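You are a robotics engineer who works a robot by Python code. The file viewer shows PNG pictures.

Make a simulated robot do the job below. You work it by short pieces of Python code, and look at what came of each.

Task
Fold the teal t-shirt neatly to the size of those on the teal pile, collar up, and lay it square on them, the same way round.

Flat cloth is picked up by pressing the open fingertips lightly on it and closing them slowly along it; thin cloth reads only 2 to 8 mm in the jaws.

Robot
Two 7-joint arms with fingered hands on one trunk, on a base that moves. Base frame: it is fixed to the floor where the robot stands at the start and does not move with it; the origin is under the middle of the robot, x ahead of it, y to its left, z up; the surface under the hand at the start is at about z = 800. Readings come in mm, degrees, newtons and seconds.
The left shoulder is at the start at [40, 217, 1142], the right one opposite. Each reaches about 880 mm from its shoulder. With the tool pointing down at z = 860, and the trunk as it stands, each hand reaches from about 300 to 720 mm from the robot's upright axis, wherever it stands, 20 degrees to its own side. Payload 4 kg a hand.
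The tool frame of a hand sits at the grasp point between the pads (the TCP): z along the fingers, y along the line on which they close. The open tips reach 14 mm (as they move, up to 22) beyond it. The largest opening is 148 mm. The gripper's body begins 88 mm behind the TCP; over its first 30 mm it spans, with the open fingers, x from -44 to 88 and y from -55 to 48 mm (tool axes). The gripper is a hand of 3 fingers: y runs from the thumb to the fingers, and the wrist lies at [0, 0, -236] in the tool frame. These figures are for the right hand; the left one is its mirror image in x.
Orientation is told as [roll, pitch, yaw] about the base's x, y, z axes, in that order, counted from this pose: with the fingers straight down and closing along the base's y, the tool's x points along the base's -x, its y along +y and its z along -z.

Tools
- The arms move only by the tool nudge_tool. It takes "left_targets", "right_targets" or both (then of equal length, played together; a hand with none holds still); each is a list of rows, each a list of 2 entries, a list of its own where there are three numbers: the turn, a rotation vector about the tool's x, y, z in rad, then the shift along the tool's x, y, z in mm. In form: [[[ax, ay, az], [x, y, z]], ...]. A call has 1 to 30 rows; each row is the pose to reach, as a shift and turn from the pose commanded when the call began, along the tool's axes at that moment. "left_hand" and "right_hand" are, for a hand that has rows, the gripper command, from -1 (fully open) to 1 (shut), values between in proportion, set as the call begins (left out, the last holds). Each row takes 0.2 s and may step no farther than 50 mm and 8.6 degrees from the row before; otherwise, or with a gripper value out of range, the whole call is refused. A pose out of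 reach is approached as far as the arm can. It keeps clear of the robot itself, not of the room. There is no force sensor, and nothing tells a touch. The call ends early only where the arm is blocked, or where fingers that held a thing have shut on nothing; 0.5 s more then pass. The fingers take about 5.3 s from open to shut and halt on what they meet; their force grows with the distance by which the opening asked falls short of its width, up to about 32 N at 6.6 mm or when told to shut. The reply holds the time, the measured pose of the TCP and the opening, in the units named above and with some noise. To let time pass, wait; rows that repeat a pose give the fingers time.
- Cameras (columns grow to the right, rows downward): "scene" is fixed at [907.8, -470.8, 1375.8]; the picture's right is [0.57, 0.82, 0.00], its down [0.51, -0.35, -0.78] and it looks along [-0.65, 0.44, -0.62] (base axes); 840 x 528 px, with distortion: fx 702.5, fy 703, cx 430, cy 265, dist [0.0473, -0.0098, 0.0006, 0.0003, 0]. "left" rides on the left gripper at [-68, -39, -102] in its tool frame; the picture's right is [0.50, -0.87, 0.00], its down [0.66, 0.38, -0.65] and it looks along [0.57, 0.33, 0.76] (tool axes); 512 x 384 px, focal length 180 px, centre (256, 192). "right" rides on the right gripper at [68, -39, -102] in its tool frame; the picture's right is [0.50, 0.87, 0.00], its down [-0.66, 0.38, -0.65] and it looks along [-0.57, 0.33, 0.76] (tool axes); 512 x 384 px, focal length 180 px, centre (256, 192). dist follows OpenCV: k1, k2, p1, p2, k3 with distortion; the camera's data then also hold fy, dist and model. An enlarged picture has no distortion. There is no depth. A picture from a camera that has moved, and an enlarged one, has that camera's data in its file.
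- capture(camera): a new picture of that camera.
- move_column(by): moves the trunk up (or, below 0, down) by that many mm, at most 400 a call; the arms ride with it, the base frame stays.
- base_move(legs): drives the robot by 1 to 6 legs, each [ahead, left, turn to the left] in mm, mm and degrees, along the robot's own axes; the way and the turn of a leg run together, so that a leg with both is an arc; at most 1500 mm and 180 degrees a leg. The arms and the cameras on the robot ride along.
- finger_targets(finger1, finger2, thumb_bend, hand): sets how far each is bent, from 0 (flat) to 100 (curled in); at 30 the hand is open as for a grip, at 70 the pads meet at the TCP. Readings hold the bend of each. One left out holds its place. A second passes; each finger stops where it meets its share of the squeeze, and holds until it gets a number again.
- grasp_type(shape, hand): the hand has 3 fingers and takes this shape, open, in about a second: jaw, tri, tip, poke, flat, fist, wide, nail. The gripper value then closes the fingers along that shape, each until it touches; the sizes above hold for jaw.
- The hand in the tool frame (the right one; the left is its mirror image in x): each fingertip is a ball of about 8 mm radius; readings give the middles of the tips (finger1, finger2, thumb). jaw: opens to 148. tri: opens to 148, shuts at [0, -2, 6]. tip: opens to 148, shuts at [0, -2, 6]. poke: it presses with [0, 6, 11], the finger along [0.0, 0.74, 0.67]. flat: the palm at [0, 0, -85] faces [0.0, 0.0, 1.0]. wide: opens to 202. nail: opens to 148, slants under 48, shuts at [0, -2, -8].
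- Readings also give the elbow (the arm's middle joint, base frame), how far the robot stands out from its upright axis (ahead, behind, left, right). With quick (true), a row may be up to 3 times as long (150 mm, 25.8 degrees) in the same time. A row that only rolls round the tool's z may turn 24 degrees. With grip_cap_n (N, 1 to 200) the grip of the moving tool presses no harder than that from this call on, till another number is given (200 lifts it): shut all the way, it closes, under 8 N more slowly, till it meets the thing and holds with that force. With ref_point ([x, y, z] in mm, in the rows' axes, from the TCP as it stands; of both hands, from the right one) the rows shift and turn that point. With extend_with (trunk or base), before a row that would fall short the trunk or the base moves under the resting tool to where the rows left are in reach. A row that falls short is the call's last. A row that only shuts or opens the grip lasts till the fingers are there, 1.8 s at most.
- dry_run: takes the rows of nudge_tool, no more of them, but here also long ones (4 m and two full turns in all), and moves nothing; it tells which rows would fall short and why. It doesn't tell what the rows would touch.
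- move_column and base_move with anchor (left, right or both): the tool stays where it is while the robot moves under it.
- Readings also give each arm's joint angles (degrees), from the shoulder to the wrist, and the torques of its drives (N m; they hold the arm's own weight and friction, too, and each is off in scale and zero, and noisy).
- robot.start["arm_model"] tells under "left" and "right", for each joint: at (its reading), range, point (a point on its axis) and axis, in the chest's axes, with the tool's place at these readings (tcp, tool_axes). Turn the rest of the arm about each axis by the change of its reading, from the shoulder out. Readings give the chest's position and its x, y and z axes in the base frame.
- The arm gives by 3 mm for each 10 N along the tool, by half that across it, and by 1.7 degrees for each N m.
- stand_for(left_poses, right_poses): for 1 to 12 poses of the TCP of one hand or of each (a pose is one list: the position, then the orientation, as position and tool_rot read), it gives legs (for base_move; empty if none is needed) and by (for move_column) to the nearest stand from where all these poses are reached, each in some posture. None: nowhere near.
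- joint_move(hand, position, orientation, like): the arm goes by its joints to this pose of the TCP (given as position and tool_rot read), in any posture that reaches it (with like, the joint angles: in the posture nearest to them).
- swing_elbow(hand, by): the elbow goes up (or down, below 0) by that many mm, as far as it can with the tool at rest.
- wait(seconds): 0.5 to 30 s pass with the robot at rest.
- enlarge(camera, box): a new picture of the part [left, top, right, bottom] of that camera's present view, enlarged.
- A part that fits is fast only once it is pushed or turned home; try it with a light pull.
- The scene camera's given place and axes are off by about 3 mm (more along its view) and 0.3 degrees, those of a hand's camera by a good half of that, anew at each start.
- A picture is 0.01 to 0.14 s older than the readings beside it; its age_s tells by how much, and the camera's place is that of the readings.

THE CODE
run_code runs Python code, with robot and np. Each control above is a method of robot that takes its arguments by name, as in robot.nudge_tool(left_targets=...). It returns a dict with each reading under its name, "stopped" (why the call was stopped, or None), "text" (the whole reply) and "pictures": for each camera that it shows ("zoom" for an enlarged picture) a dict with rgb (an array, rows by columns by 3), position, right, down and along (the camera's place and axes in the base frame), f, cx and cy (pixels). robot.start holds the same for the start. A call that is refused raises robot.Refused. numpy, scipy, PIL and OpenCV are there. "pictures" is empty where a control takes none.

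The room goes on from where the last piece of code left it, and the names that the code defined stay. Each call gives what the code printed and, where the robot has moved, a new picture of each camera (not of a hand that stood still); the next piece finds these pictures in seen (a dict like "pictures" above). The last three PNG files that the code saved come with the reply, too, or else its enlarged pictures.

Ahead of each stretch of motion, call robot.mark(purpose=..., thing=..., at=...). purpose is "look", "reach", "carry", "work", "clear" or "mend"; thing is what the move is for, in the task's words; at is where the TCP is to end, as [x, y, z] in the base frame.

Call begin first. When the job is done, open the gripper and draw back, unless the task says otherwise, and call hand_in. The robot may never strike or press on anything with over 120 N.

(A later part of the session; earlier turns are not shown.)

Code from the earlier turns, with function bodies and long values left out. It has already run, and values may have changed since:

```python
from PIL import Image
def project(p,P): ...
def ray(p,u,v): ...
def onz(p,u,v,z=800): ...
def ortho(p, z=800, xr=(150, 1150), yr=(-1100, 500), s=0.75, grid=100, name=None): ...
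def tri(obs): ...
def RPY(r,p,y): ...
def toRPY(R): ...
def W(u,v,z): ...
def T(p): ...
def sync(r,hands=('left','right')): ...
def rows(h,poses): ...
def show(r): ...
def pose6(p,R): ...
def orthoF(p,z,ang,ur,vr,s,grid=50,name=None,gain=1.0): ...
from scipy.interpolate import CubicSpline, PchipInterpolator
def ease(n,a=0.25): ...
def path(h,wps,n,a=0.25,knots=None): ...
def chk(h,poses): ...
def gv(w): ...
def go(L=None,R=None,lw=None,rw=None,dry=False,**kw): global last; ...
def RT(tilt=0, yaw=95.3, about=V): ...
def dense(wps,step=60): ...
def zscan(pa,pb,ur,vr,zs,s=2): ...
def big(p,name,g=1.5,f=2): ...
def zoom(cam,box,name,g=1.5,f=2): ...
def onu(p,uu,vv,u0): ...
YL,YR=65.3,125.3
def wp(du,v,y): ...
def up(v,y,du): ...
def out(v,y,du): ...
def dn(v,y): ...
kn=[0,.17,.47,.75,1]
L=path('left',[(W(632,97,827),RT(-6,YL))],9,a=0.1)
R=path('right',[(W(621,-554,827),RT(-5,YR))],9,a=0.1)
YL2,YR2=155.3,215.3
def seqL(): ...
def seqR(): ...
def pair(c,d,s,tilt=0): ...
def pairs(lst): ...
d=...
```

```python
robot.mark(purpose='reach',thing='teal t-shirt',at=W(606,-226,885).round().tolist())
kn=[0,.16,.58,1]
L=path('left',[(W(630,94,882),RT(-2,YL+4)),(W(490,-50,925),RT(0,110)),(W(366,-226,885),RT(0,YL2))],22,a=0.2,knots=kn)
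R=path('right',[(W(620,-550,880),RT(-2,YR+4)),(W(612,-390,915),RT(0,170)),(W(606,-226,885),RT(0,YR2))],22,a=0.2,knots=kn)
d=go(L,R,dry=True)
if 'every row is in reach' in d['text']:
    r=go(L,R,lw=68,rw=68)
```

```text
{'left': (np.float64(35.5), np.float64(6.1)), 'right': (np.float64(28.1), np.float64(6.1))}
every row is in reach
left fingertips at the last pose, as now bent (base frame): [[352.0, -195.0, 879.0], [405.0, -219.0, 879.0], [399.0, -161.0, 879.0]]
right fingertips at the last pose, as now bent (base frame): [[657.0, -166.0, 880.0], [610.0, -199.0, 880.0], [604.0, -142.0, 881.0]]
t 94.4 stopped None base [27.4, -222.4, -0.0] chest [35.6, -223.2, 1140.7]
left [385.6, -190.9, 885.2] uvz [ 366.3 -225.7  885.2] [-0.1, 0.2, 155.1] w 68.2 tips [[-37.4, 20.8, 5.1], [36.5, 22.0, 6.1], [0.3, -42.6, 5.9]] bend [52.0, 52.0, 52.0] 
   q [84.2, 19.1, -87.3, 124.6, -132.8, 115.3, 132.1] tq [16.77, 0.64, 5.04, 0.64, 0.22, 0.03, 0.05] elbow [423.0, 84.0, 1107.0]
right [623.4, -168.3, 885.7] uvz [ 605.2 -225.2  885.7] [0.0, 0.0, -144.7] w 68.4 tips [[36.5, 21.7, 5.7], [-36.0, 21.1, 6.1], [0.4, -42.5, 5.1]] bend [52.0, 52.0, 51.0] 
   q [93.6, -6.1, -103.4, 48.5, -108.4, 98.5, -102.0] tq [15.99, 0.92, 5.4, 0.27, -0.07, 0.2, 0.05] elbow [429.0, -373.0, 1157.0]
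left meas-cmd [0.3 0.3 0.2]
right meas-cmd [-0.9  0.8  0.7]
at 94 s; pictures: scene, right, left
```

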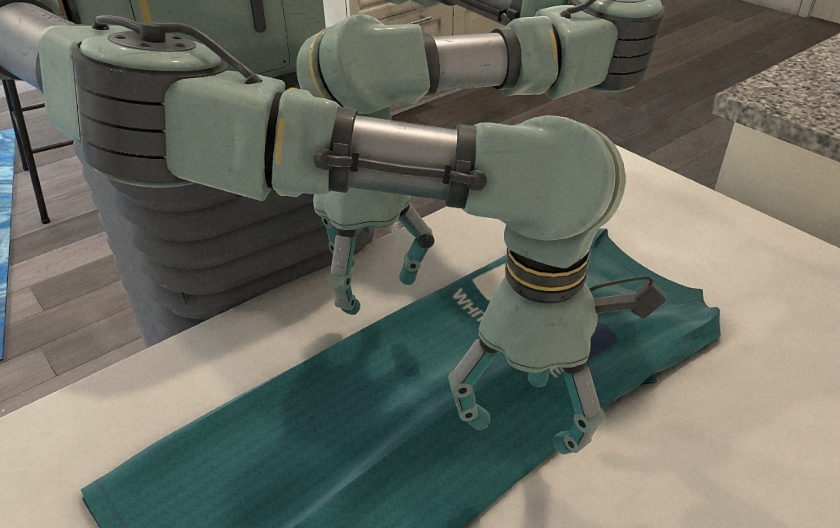

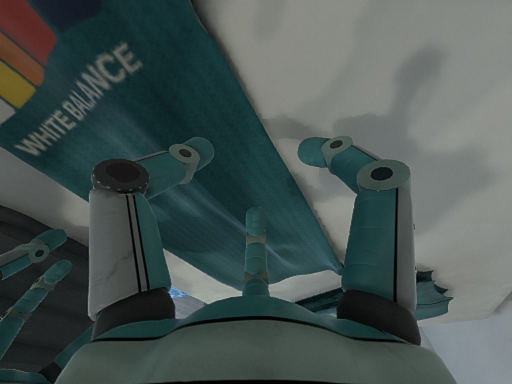

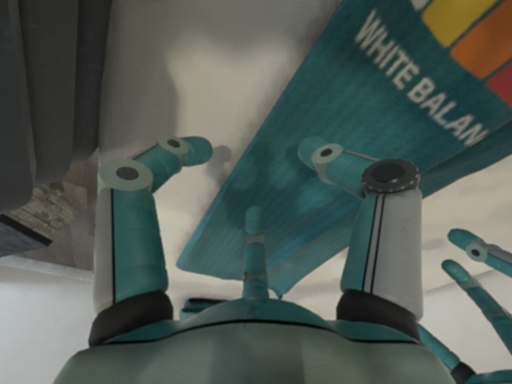

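```python
P14=dict(seen)
i1=orthoF(P14['left'],810,5.3,(300,680),(-620,20),1.5,gain=1.5); i2=orthoF(P14['right'],810,5.3,(300,680),(-620,20),1.5,gain=1.8)
Image.fromarray(np.vstack([i1,i2])).save('a.png')
orthoF(P14['scene'],810,5.3,(300,700),(-620,200),1.4,gain=1.5,name='b.png')
for n,obs in [('hem near',[(P14['scene'],82,490),(P14['left'],177,266)]),('hem far',[(P14['left'],280,299),(P14['right'],342,275)]),('collar near',[(P14['scene'],605,229)])]:
    if len(obs)>1: X,e=tri(obs); print(n,T(X).round(),e)
    else: print(n,T(onz(*obs[0],818)).round())
for rg in (((375,410),(-130,-100)),((410,450),(-130,-100)),((450,490),(-130,-100)),((490,520),(-130,-100))):
    s_=zscan(P14['left'],P14['right'],*rg,range(805,845)); print(rg,max(s_,key=lambda t:t[1]))
```

```text
hem near [ 364. -551.  808.] [array([1.9, 1.6]), array([-1.1,  0.6])]
hem far [ 614. -540.  831.] [array([ 0., -0.]), array([0., 0.])]
collar near [413. 131. 818.]
((375, 410), (-130, -100)) (817, 0.847)
((410, 450), (-130, -100)) (808, 0.973)
((450, 490), (-130, -100)) (809, 0.787)
((490, 520), (-130, -100)) (823, 0.69)
at 94 s; pictures: a.png, b.png
```

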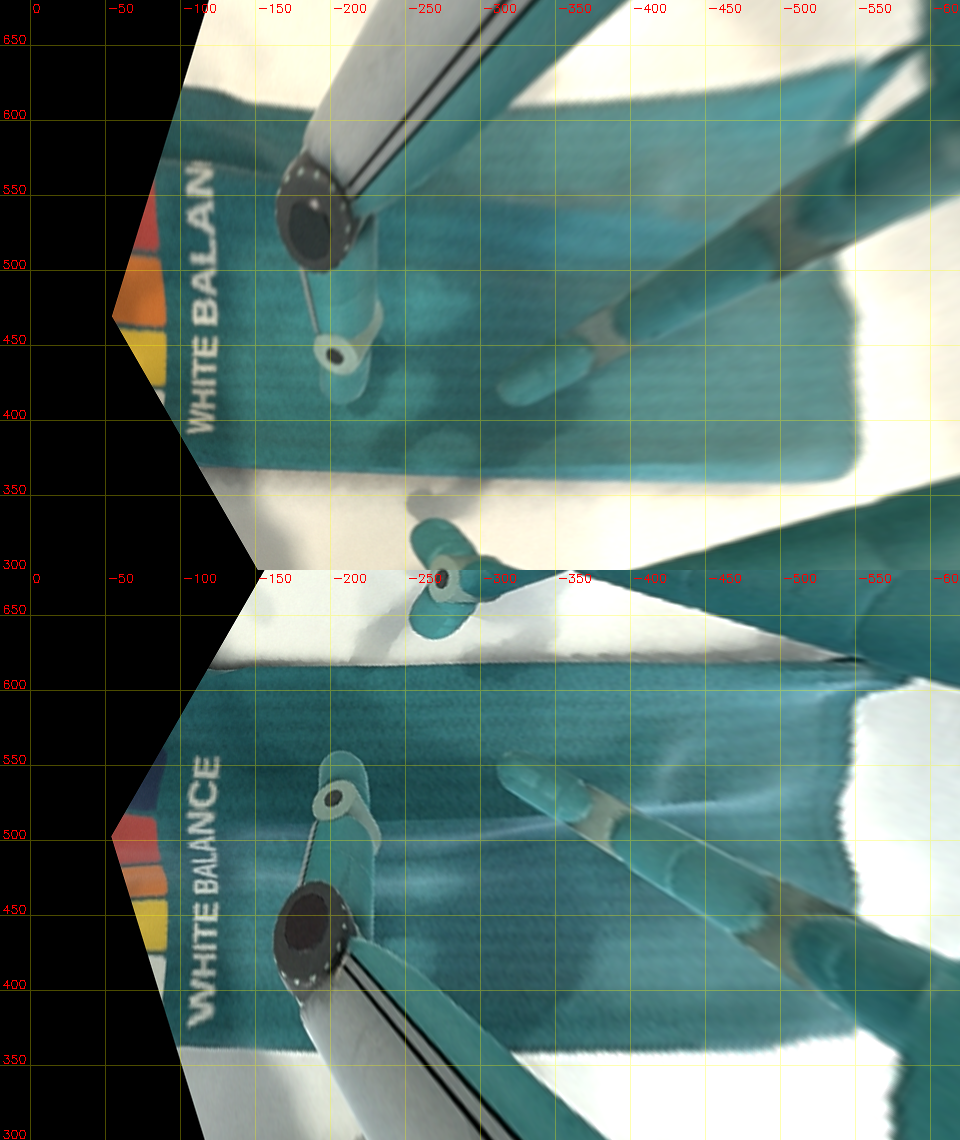

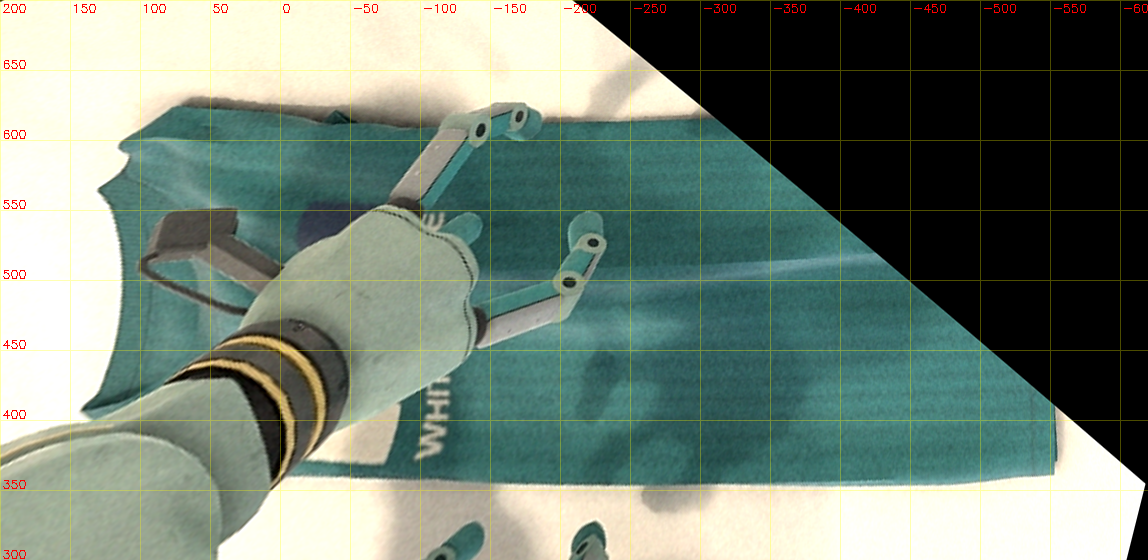

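```python
robot.mark(purpose='reach',thing='teal t-shirt',at=W(612,-226,816).round().tolist())
L=path('left',[(W(369,-226,815.5),RT(0,YL2))],8,a=0.45); R=path('right',[(W(612,-226,815.5),RT(0,YR2))],8,a=0.45)
d=go(L,R,dry=True)
if 'every row is in reach' in d['text']:
    r=go(L,R)
```

```text
{'left': (np.float64(15.0), np.float64(0.0)), 'right': (np.float64(15.1), np.float64(0.0))}
every row is in reach
left fingertips at the last pose, as now bent (base frame): [[346.0, -195.0, 809.0], [413.0, -225.0, 810.0], [406.0, -153.0, 810.0]]
right fingertips at the last pose, as now bent (base frame): [[671.0, -164.0, 811.0], [613.0, -206.0, 810.0], [605.0, -134.0, 811.0]]
t 96.7 stopped None base [27.3, -222.4, -0.0] chest [34.6, -223.1, 1140.8]
left [388.1, -191.1, 817.8] uvz [ 368.8 -226.1  817.8] [-0.2, 0.4, 155.1] w 68.3 tips [[-37.4, 20.8, 5.1], [36.5, 22.0, 6.1], [0.3, -42.6, 5.9]] bend [52.0, 52.0, 52.0] 
   q [77.3, 19.4, -93.0, 122.0, -140.3, 110.1, 132.4] tq [15.07, 1.01, 4.13, 0.48, 0.19, -0.02, 0.07] elbow [415.0, 86.0, 1062.0]
right [629.7, -167.9, 817.6] uvz [ 611.5 -225.3  817.6] [0.1, -0.1, -144.8] w 68.5 tips [[36.5, 21.7, 5.7], [-36.5, 21.0, 5.0], [0.4, -42.5, 5.1]] bend [52.0, 52.0, 51.0] 
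   q [86.3, -9.1, -105.0, 40.5, -109.3, 93.0, -103.9] tq [14.78, -0.38, 4.32, 0.28, 0.01, 0.14, -0.02] elbow [425.0, -354.0, 1111.0]
left meas-cmd [-0.2 -0.2  2.3]
right meas-cmd [-0.6  0.6  2.1]
at 97 s; pictures: scene, right, left
```

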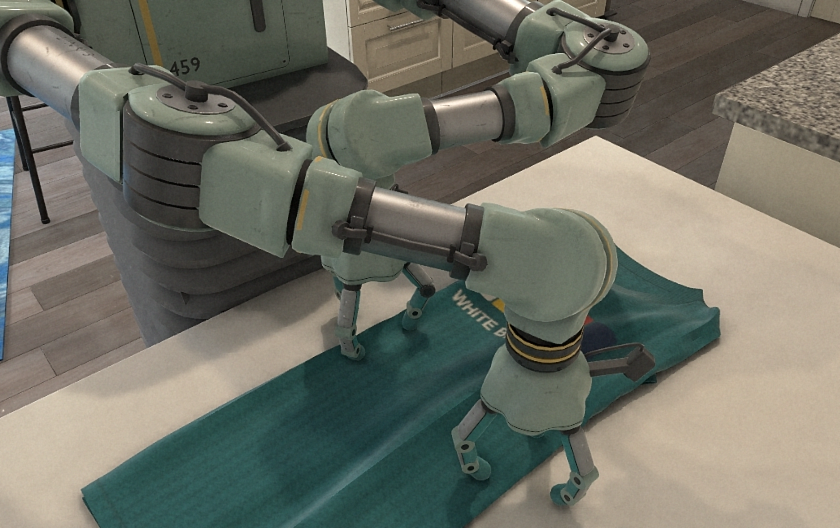

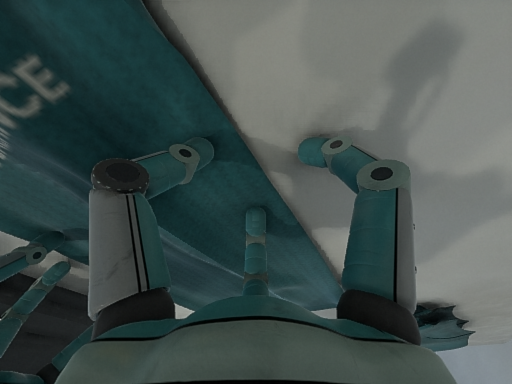

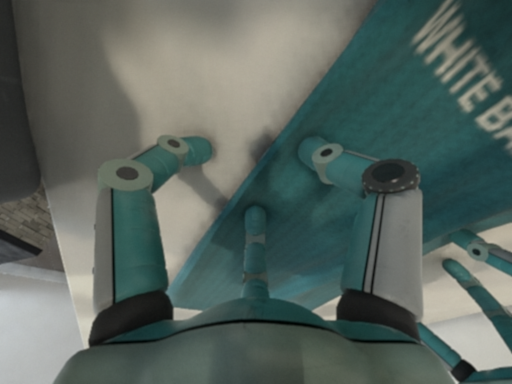

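```python
robot.mark(purpose='work',thing='teal t-shirt',at=W(599,-226,816).round().tolist())
L=path('left',[(W(382,-226,815.5),RT(0,YL2))],13,a=0.1); R=path('right',[(W(599,-226,815.5),RT(0,YR2))],13,a=0.1)
r=go(L+L[-1:],R+R[-1:],lw=0,rw=0)
zoom('right',[160,80,370,270],'a.png',1.9)
zoom('left',[150,80,360,270],'b.png',1.6)
zoom('scene',[290,280,620,528],'c.png',1.7,1.2)
```

```text
t 102.8 stopped None base [27.4, -222.4, -0.0] chest [35.2, -223.2, 1140.7]
left [401.9, -189.5, 816.6] uvz [ 382.7 -225.8  816.6] [-0.1, 0.2, 155.1] w 14.5 tips [[1.8, 0.8, 3.4], [17.3, 8.9, 2.5], [0.1, -11.7, 2.8]] bend [74.0, 66.0, 66.0] 
   q [77.5, 19.8, -92.8, 119.4, -139.3, 109.2, 129.9] tq [16.33, 1.3, 4.82, 0.38, 0.04, -0.15, 0.02] elbow [415.0, 88.0, 1064.0]
right [617.0, -169.0, 816.9] uvz [ 598.8 -225.3  816.9] [0.0, 0.0, -144.7] w 0.0 tips [[3.1, 5.8, 6.5], [-12.7, 7.5, 4.0], [-0.3, -2.0, 6.1]] bend [70.0, 68.0, 70.0] 
   q [86.9, -6.2, -104.8, 48.4, -110.2, 91.9, -98.4] tq [15.61, 0.33, 5.21, 0.92, 0.0, 0.39, 0.06] elbow [429.0, -372.0, 1114.0]
left meas-cmd [0.7 0.2 1.1]
right meas-cmd [-0.3  0.7  1.4]
at 103 s; pictures: scene, right, left, a.png, b.png, c.png
```

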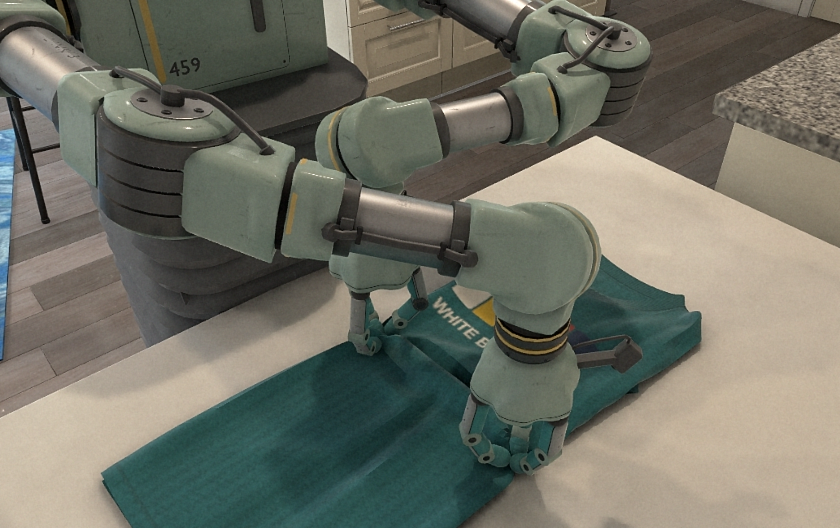

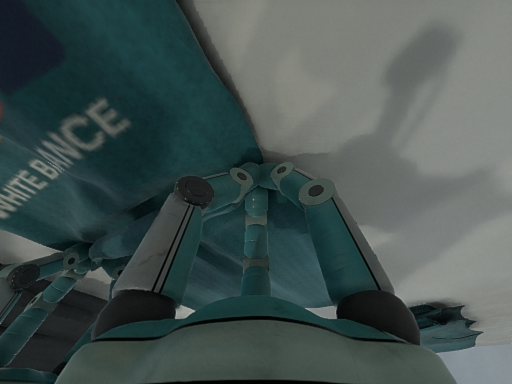

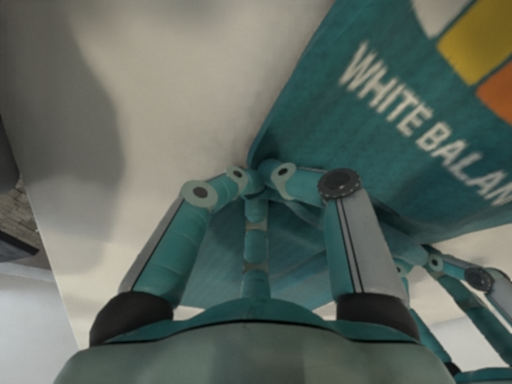

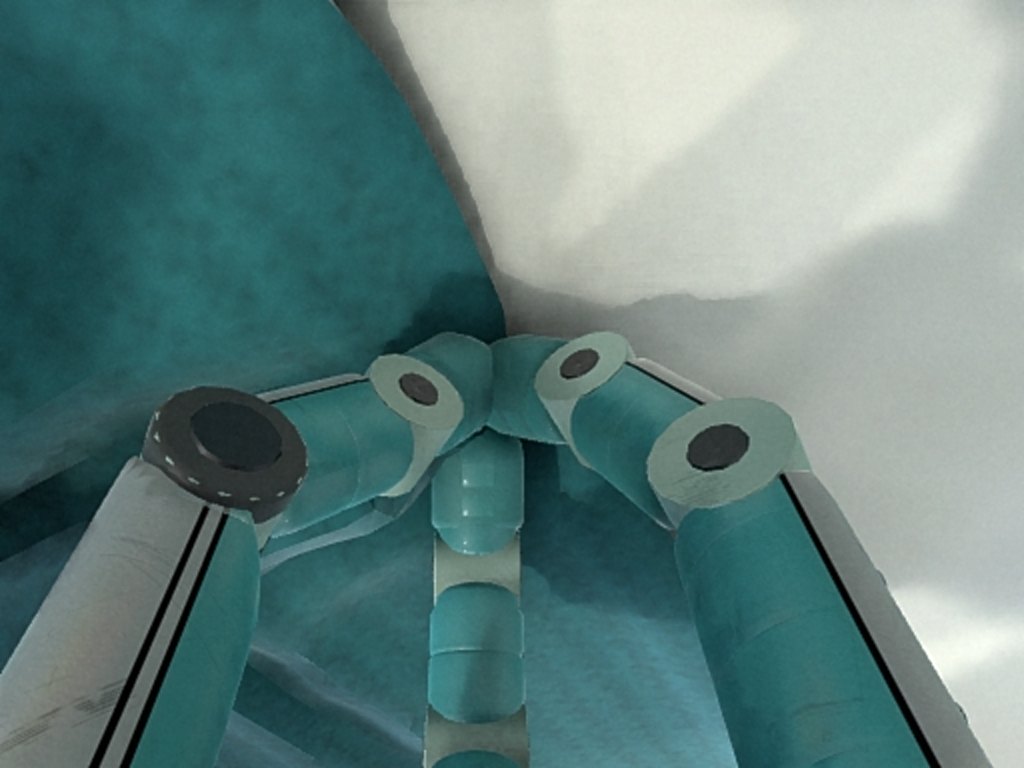

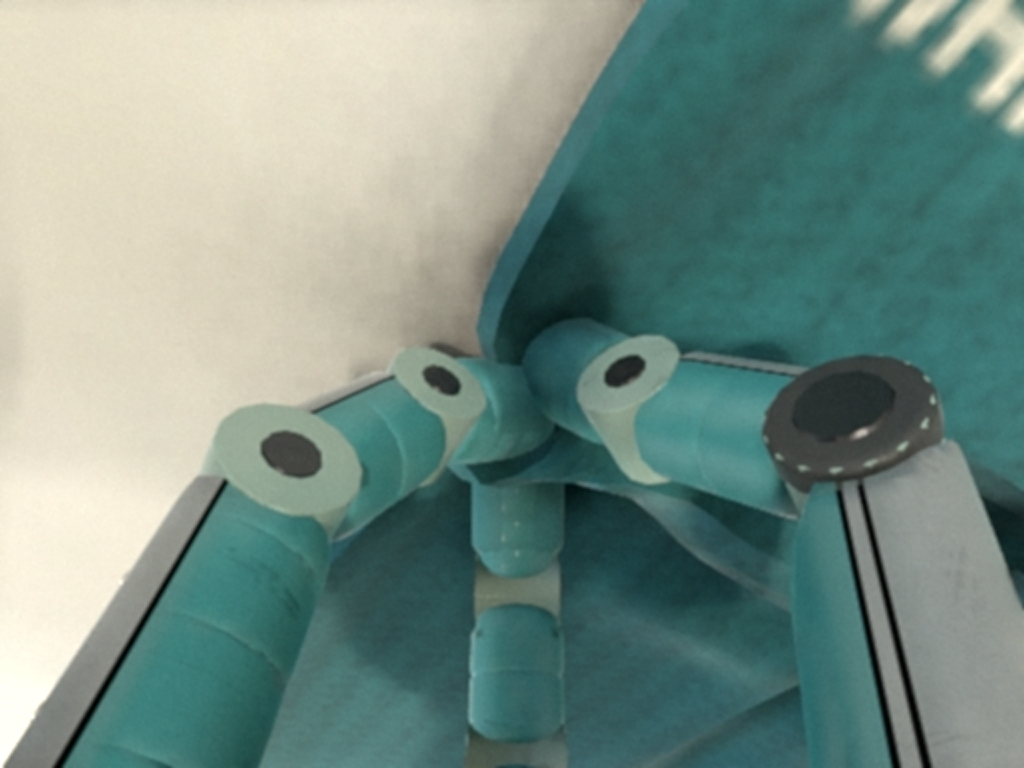

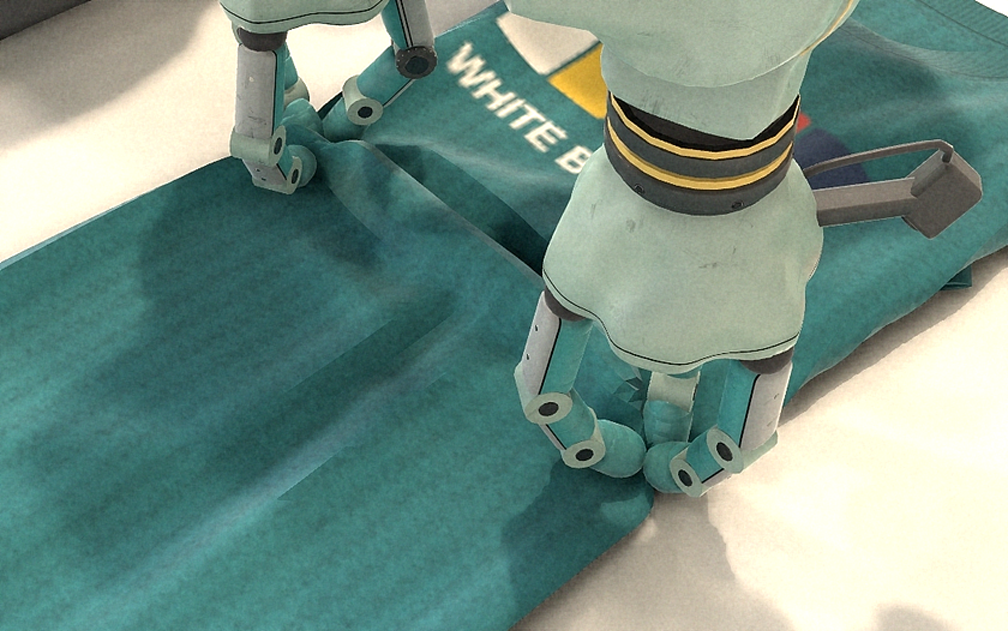

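```python
robot.mark(purpose='carry',thing='teal t-shirt',at=W(599,-226,862).round().tolist())
L=path('left',[(W(382,-226,862),RT(0,YL2))],6,a=0.4); R=path('right',[(W(599,-226,862),RT(0,YR2))],6,a=0.4)
r=go(L,R)
zoom('right',[160,80,370,270],'a.png',1.9)
zoom('left',[150,80,360,270],'b.png',1.6)
zoom('scene',[400,340,640,528],'c.png',1.7,1.2)
```

```text
t 104.5 stopped None base [27.4, -222.4, -0.0] chest [35.6, -223.1, 1141.3]
left [401.4, -189.2, 862.1] uvz [ 382.2 -225.5  862.1] [-0.1, 0.2, 155.1] w 13.9 tips [[3.5, 2.0, 3.1], [18.0, 6.1, 2.1], [0.3, -9.8, 2.8]] bend [74.0, 66.0, 67.0] 
   q [82.1, 19.8, -89.3, 121.4, -134.8, 112.8, 129.5] tq [17.26, 1.23, 5.75, 1.34, 0.39, 0.05, -0.01] elbow [420.0, 88.0, 1094.0]
right [616.2, -169.3, 862.7] uvz [ 597.9 -225.5  862.7] [0.0, 0.0, -144.7] w 0.0 tips [[3.1, 5.8, 6.5], [-12.7, 7.5, 4.0], [-0.3, -2.0, 6.1]] bend [70.0, 68.0, 70.0] 
   q [90.7, -4.8, -101.7, 51.7, -111.9, 97.2, -99.1] tq [16.39, 0.55, 5.97, 0.96, -0.01, 0.28, 0.08] elbow [431.0, -381.0, 1141.0]
left meas-cmd [0.2 0.5 0.1]
right meas-cmd [-1.1  0.4  0.7]
at 105 s; pictures: scene, right, left, a.png, b.png, c.png
```

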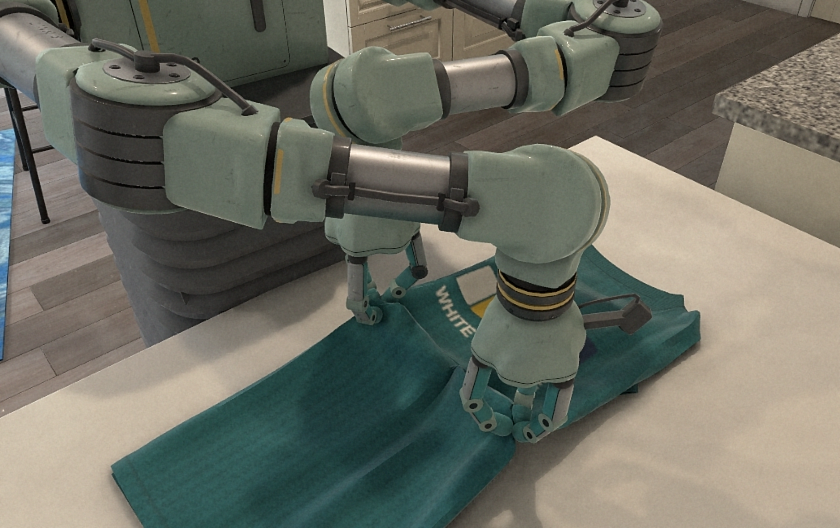

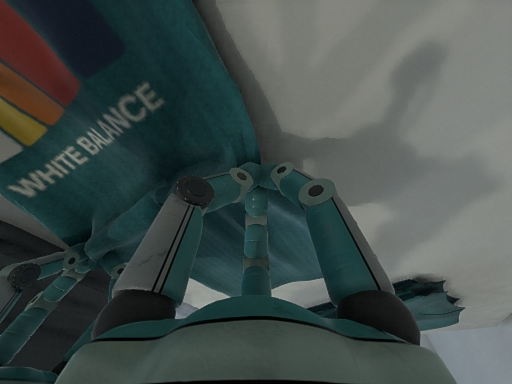

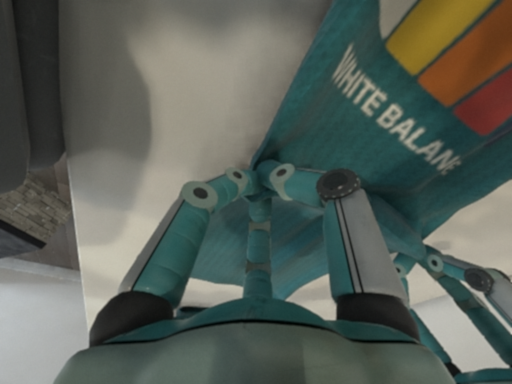

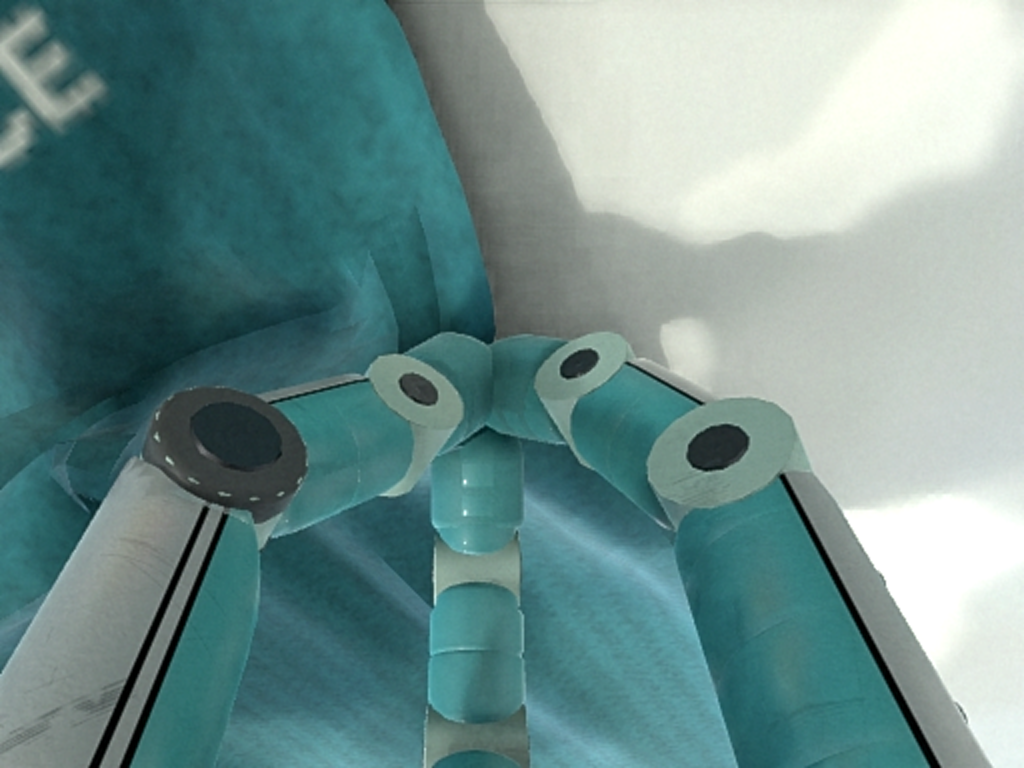

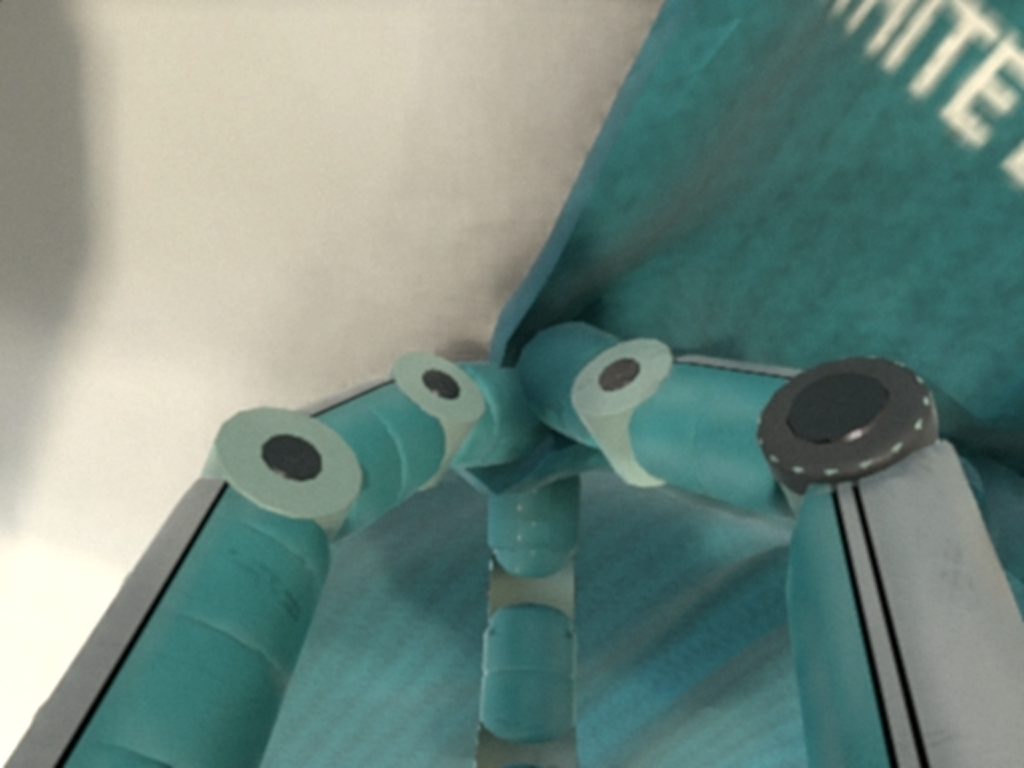

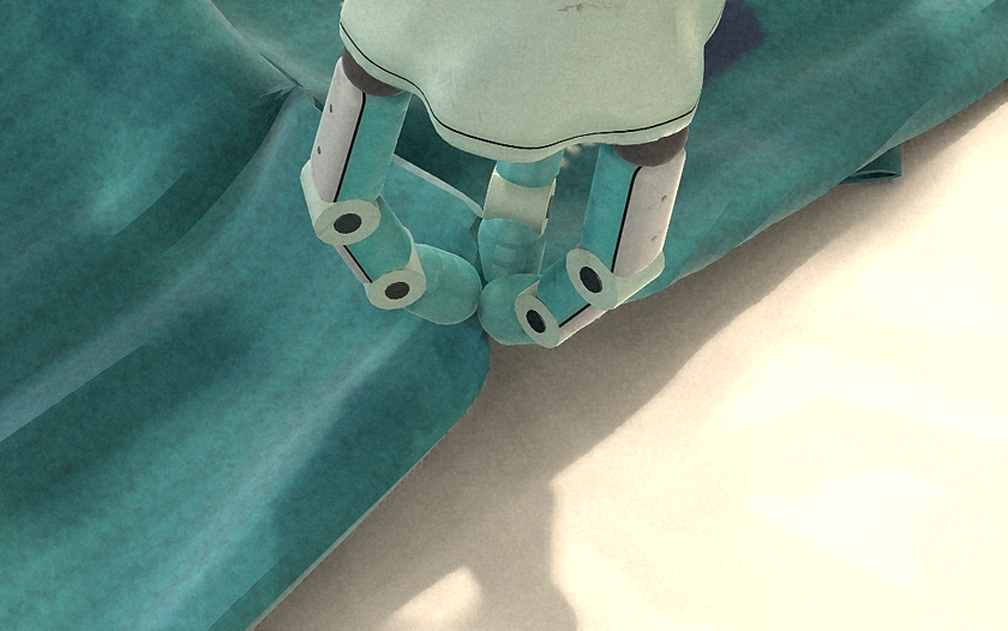

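```python
robot.mark(purpose='carry',thing='teal t-shirt',at=W(604,-226,1075).round().tolist())
L=path('left',[(W(378,-226,930),RT(0,YL2)),(W(378,-226,1075),RT(0,YL2))],12,a=0.25); R=path('right',[(W(604,-226,930),RT(0,YR2)),(W(604,-226,1075),RT(0,YR2))],12,a=0.25)
d=go(L,R,dry=True)
if 'every row is in reach' in d['text']:
    r=go(L,R)
    zoom('right',[100,20,400,300],'a.png',1.9)
    zoom('left',[120,20,460,300],'b.png',1.6)
```

```text
{'left': (np.float64(23.7), np.float64(0.0)), 'right': (np.float64(23.7), np.float64(0.0))}
every row is in reach
left fingertips at the last pose, as now bent (base frame): [[398.0, -193.0, 1072.0], [410.0, -203.0, 1073.0], [400.0, -181.0, 1072.0]]
right fingertips at the last pose, as now bent (base frame): [[627.0, -172.0, 1069.0], [615.0, -182.0, 1072.0], [619.0, -167.0, 1070.0]]
t 108.3 stopped None base [27.4, -222.4, -0.0] chest [35.6, -223.2, 1141.3]
left [396.3, -189.8, 1075.2] uvz [ 377.1 -225.6 1075.2] [-0.1, 0.2, 155.1] w 13.9 tips [[3.5, 2.0, 3.1], [18.0, 6.1, 2.1], [0.3, -9.8, 2.8]] bend [74.0, 66.0, 67.0] 
   q [105.7, 18.3, -74.6, 114.3, -113.4, 127.3, 120.1] tq [16.91, 1.07, 4.92, -1.75, 0.29, 0.0, 0.0] elbow [410.0, 80.0, 1246.0]
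right [620.4, -169.9, 1075.4] uvz [ 602.1 -226.5 1075.4] [0.0, -0.1, -144.7] w 0.0 tips [[3.1, 5.8, 6.5], [-12.7, 7.5, 4.0], [-0.3, -2.0, 6.1]] bend [70.0, 68.0, 70.0] 
   q [111.8, -10.7, -104.7, 35.2, -103.5, 119.7, -121.2] tq [16.4, 3.54, 4.47, -0.67, 0.0, 0.11, 0.1] elbow [401.0, -345.0, 1267.0]
left meas-cmd [-1.   0.3  0.2]
right meas-cmd [-1.9 -0.7  0.4]
at 108 s; pictures: scene, right, left, a.png, b.png
```

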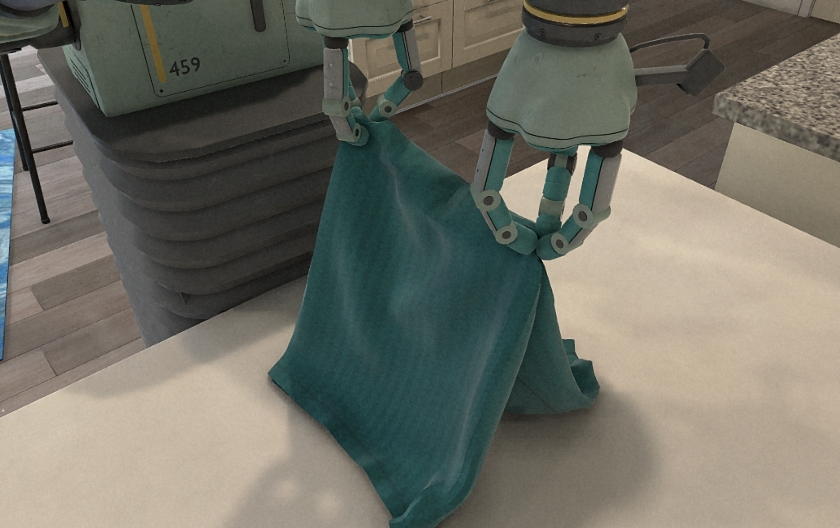

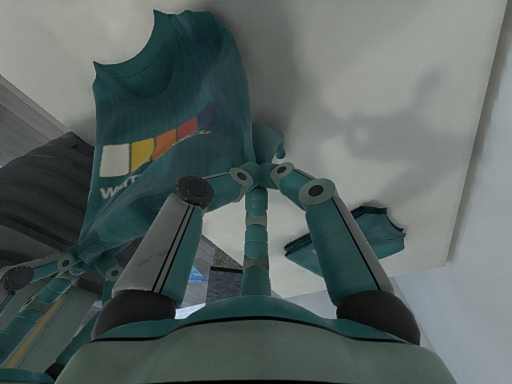

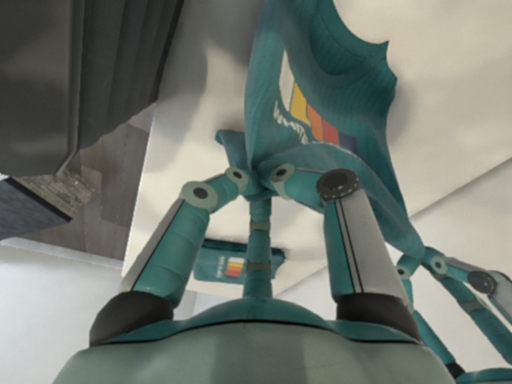

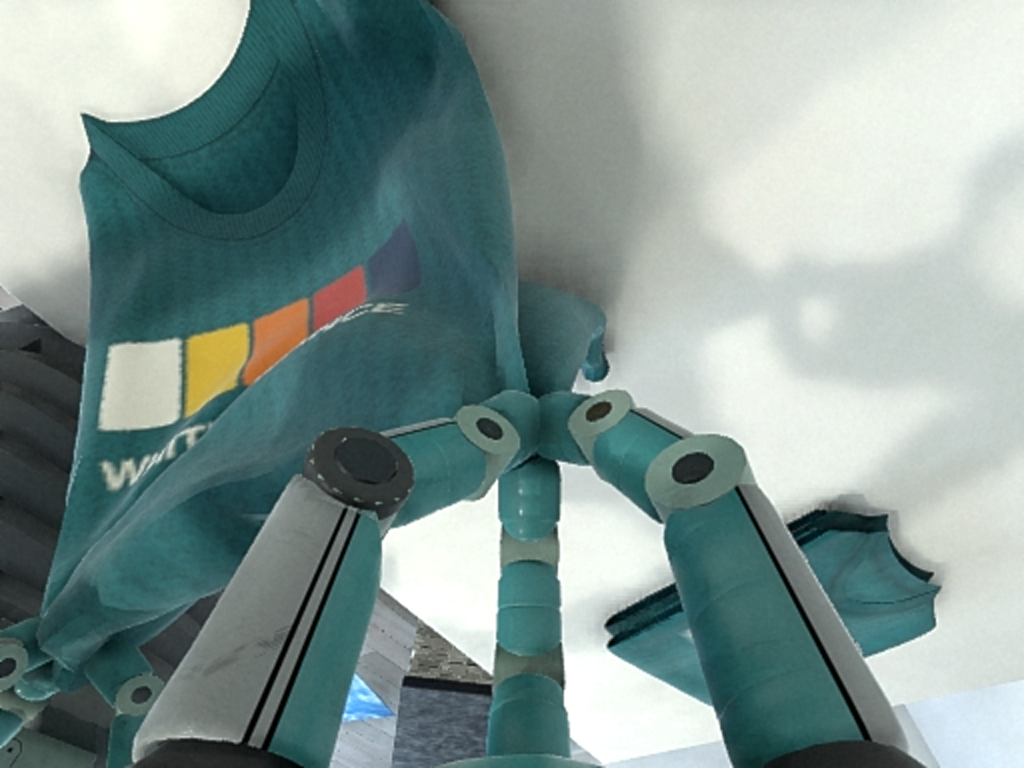

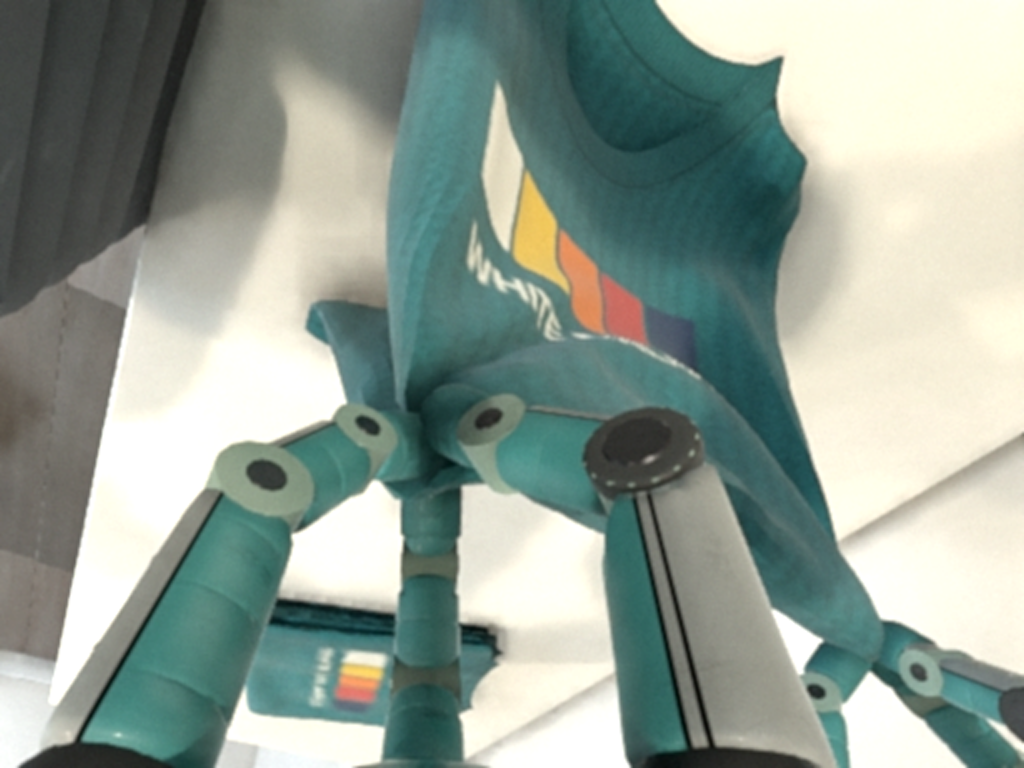

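```python
def pairpath(wps,knots,n,a=0.2):
    # wps: (centre, heading, half spacing, tilt); first one is the present state
    A=np.array([list(w[0])+list(w[1:]) for w in wps],float)
    s=np.clip(ease(n,a),0,1); B=PchipInterpolator(knots,A)(s)
    return pairs([(b[:3],b[3],b[4],b[5]) for b in B])
st=(W(491,-226,1075),95.3,113,0)
wps=[st,(W(491,-226,1130),92,113,2),(W(495,-228,1180),82,113,7),(W(525,-235,1222),50,113,22),(W(565,-240,1235),17,113,35)]
L,R=pairpath(wps,[0,.18,.38,.7,1],24)
d=go(L,R,dry=True)
if 'every row is in reach' in d['text']:
    robot.mark(purpose='carry',thing='teal t-shirt',at=R[-1][0].round().tolist())
    r=go(L,R); st=wps[-1]
```

```text
{'left': (np.float64(17.5), np.float64(6.4)), 'right': (np.float64(15.0), np.float64(6.4))}
every row is in reach
left fingertips at the last pose, as now bent (base frame): [[549.0, -80.0, 1232.0], [543.0, -94.0, 1226.0], [560.0, -81.0, 1239.0]]
right fingertips at the last pose, as now bent (base frame): [[619.0, -300.0, 1228.0], [607.0, -291.0, 1225.0], [621.0, -292.0, 1232.0]]
t 115.2 stopped None base [27.4, -222.4, -0.0] chest [35.0, -223.8, 1141.7]
left [550.1, -78.4, 1235.8] uvz [ 540.5 -128.9 1235.8] [-31.5, -16.5, 81.7] w 12.2 tips [[3.4, 2.7, 2.4], [19.2, 2.4, 1.9], [-0.3, -8.4, 3.1]] bend [74.0, 67.0, 67.0] 
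   q [136.8, 27.7, -99.9, 100.6, -120.4, 113.9, 18.1] tq [15.53, -0.38, 4.82, -3.84, -0.47, -0.46, 0.04] elbow [304.0, 136.0, 1385.0]
right [616.3, -295.6, 1235.4] uvz [ 586.4 -351.3 1235.4] [-31.2, 16.5, 132.4] w 0.0 tips [[4.3, 4.6, 6.7], [-9.7, 8.1, 4.4], [-0.3, -2.0, 6.1]] bend [70.0, 69.0, 70.0] 
   q [115.9, 23.6, -74.7, 86.4, -130.9, 113.5, -19.9] tq [14.04, -0.5, 6.23, -0.26, -0.41, -0.5, 0.04] elbow [378.0, -560.0, 1301.0]
left meas-cmd [-1.6  0.3  0.8]
right meas-cmd [-1.5 -0.8  0.4]
at 115 s; pictures: scene, right, left
```

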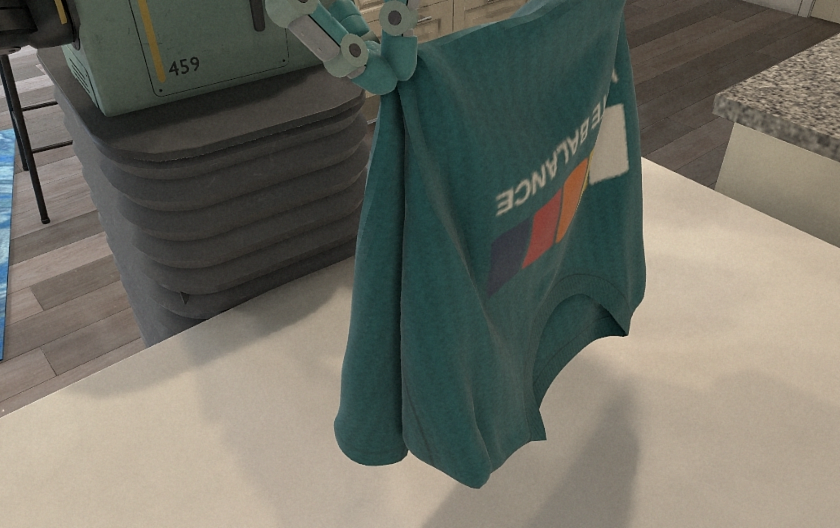

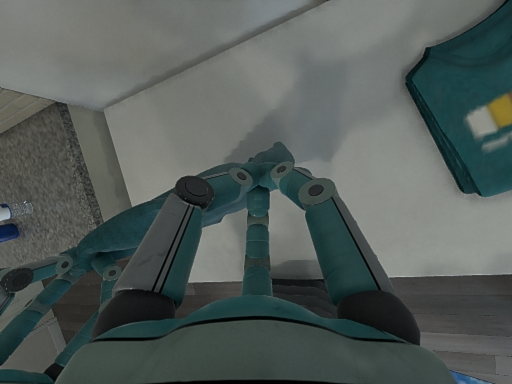

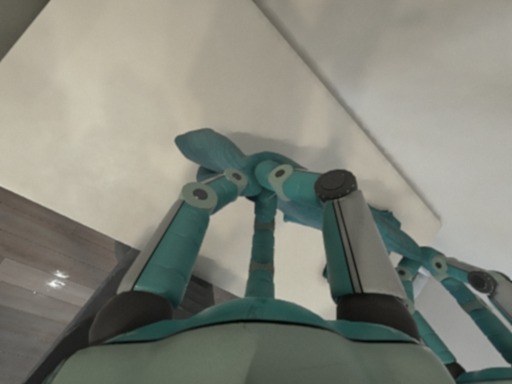

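```python
P15=dict(seen)
zoom('scene',[310,230,680,510],'a.png',1.9,1.3)
zoom('left',[160,100,420,300],'b.png',1.6)
zoom('right',[170,120,330,240],'c.png',1.9)
def onplane(p,uu,vv,c,d,off=0):
    a=np.radians(d); n=np.array([np.cos(a),np.sin(a),0]); l=np.array([-np.sin(a),np.cos(a),0])
    r_=ray(p,uu,vv); o=np.array(p['position']); X=o+r_*((c@n+off-o@n)/(r_@n))
    return np.array([off,(X-c)@l,X[2]]).round()
for n,q in [('collar R tip',(546,439)),('collar L tip',(628,336)),('shoulder R',(478,488)),('shoulder L',(646,290)),('hem R',(375,465)),('hem R outer',(335,425))]:
    print(n,[onplane(P15['scene'],*q,st[0],17,o).tolist() for o in(-40,0,30,60)])
```

```text
collar R tip [[-40.0, 236.0, 552.0], [0.0, 145.0, 676.0], [30.0, 78.0, 769.0], [60.0, 10.0, 862.0]]
collar L tip [[-40.0, 494.0, 560.0], [0.0, 365.0, 683.0], [30.0, 268.0, 775.0], [60.0, 171.0, 867.0]]
shoulder R [[-40.0, 62.0, 635.0], [0.0, -2.0, 746.0], [30.0, -51.0, 830.0], [60.0, -99.0, 913.0]]
shoulder L [[-40.0, 529.0, 637.0], [0.0, 394.0, 748.0], [30.0, 293.0, 831.0], [60.0, 192.0, 915.0]]
hem R [[-40.0, -107.0, 864.0], [0.0, -146.0, 941.0], [30.0, -175.0, 999.0], [60.0, -205.0, 1057.0]]
hem R outer [[-40.0, -145.0, 955.0], [0.0, -179.0, 1018.0], [30.0, -203.0, 1066.0], [60.0, -228.0, 1113.0]]
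at 116 s; pictures: a.png, b.png, c.png
```

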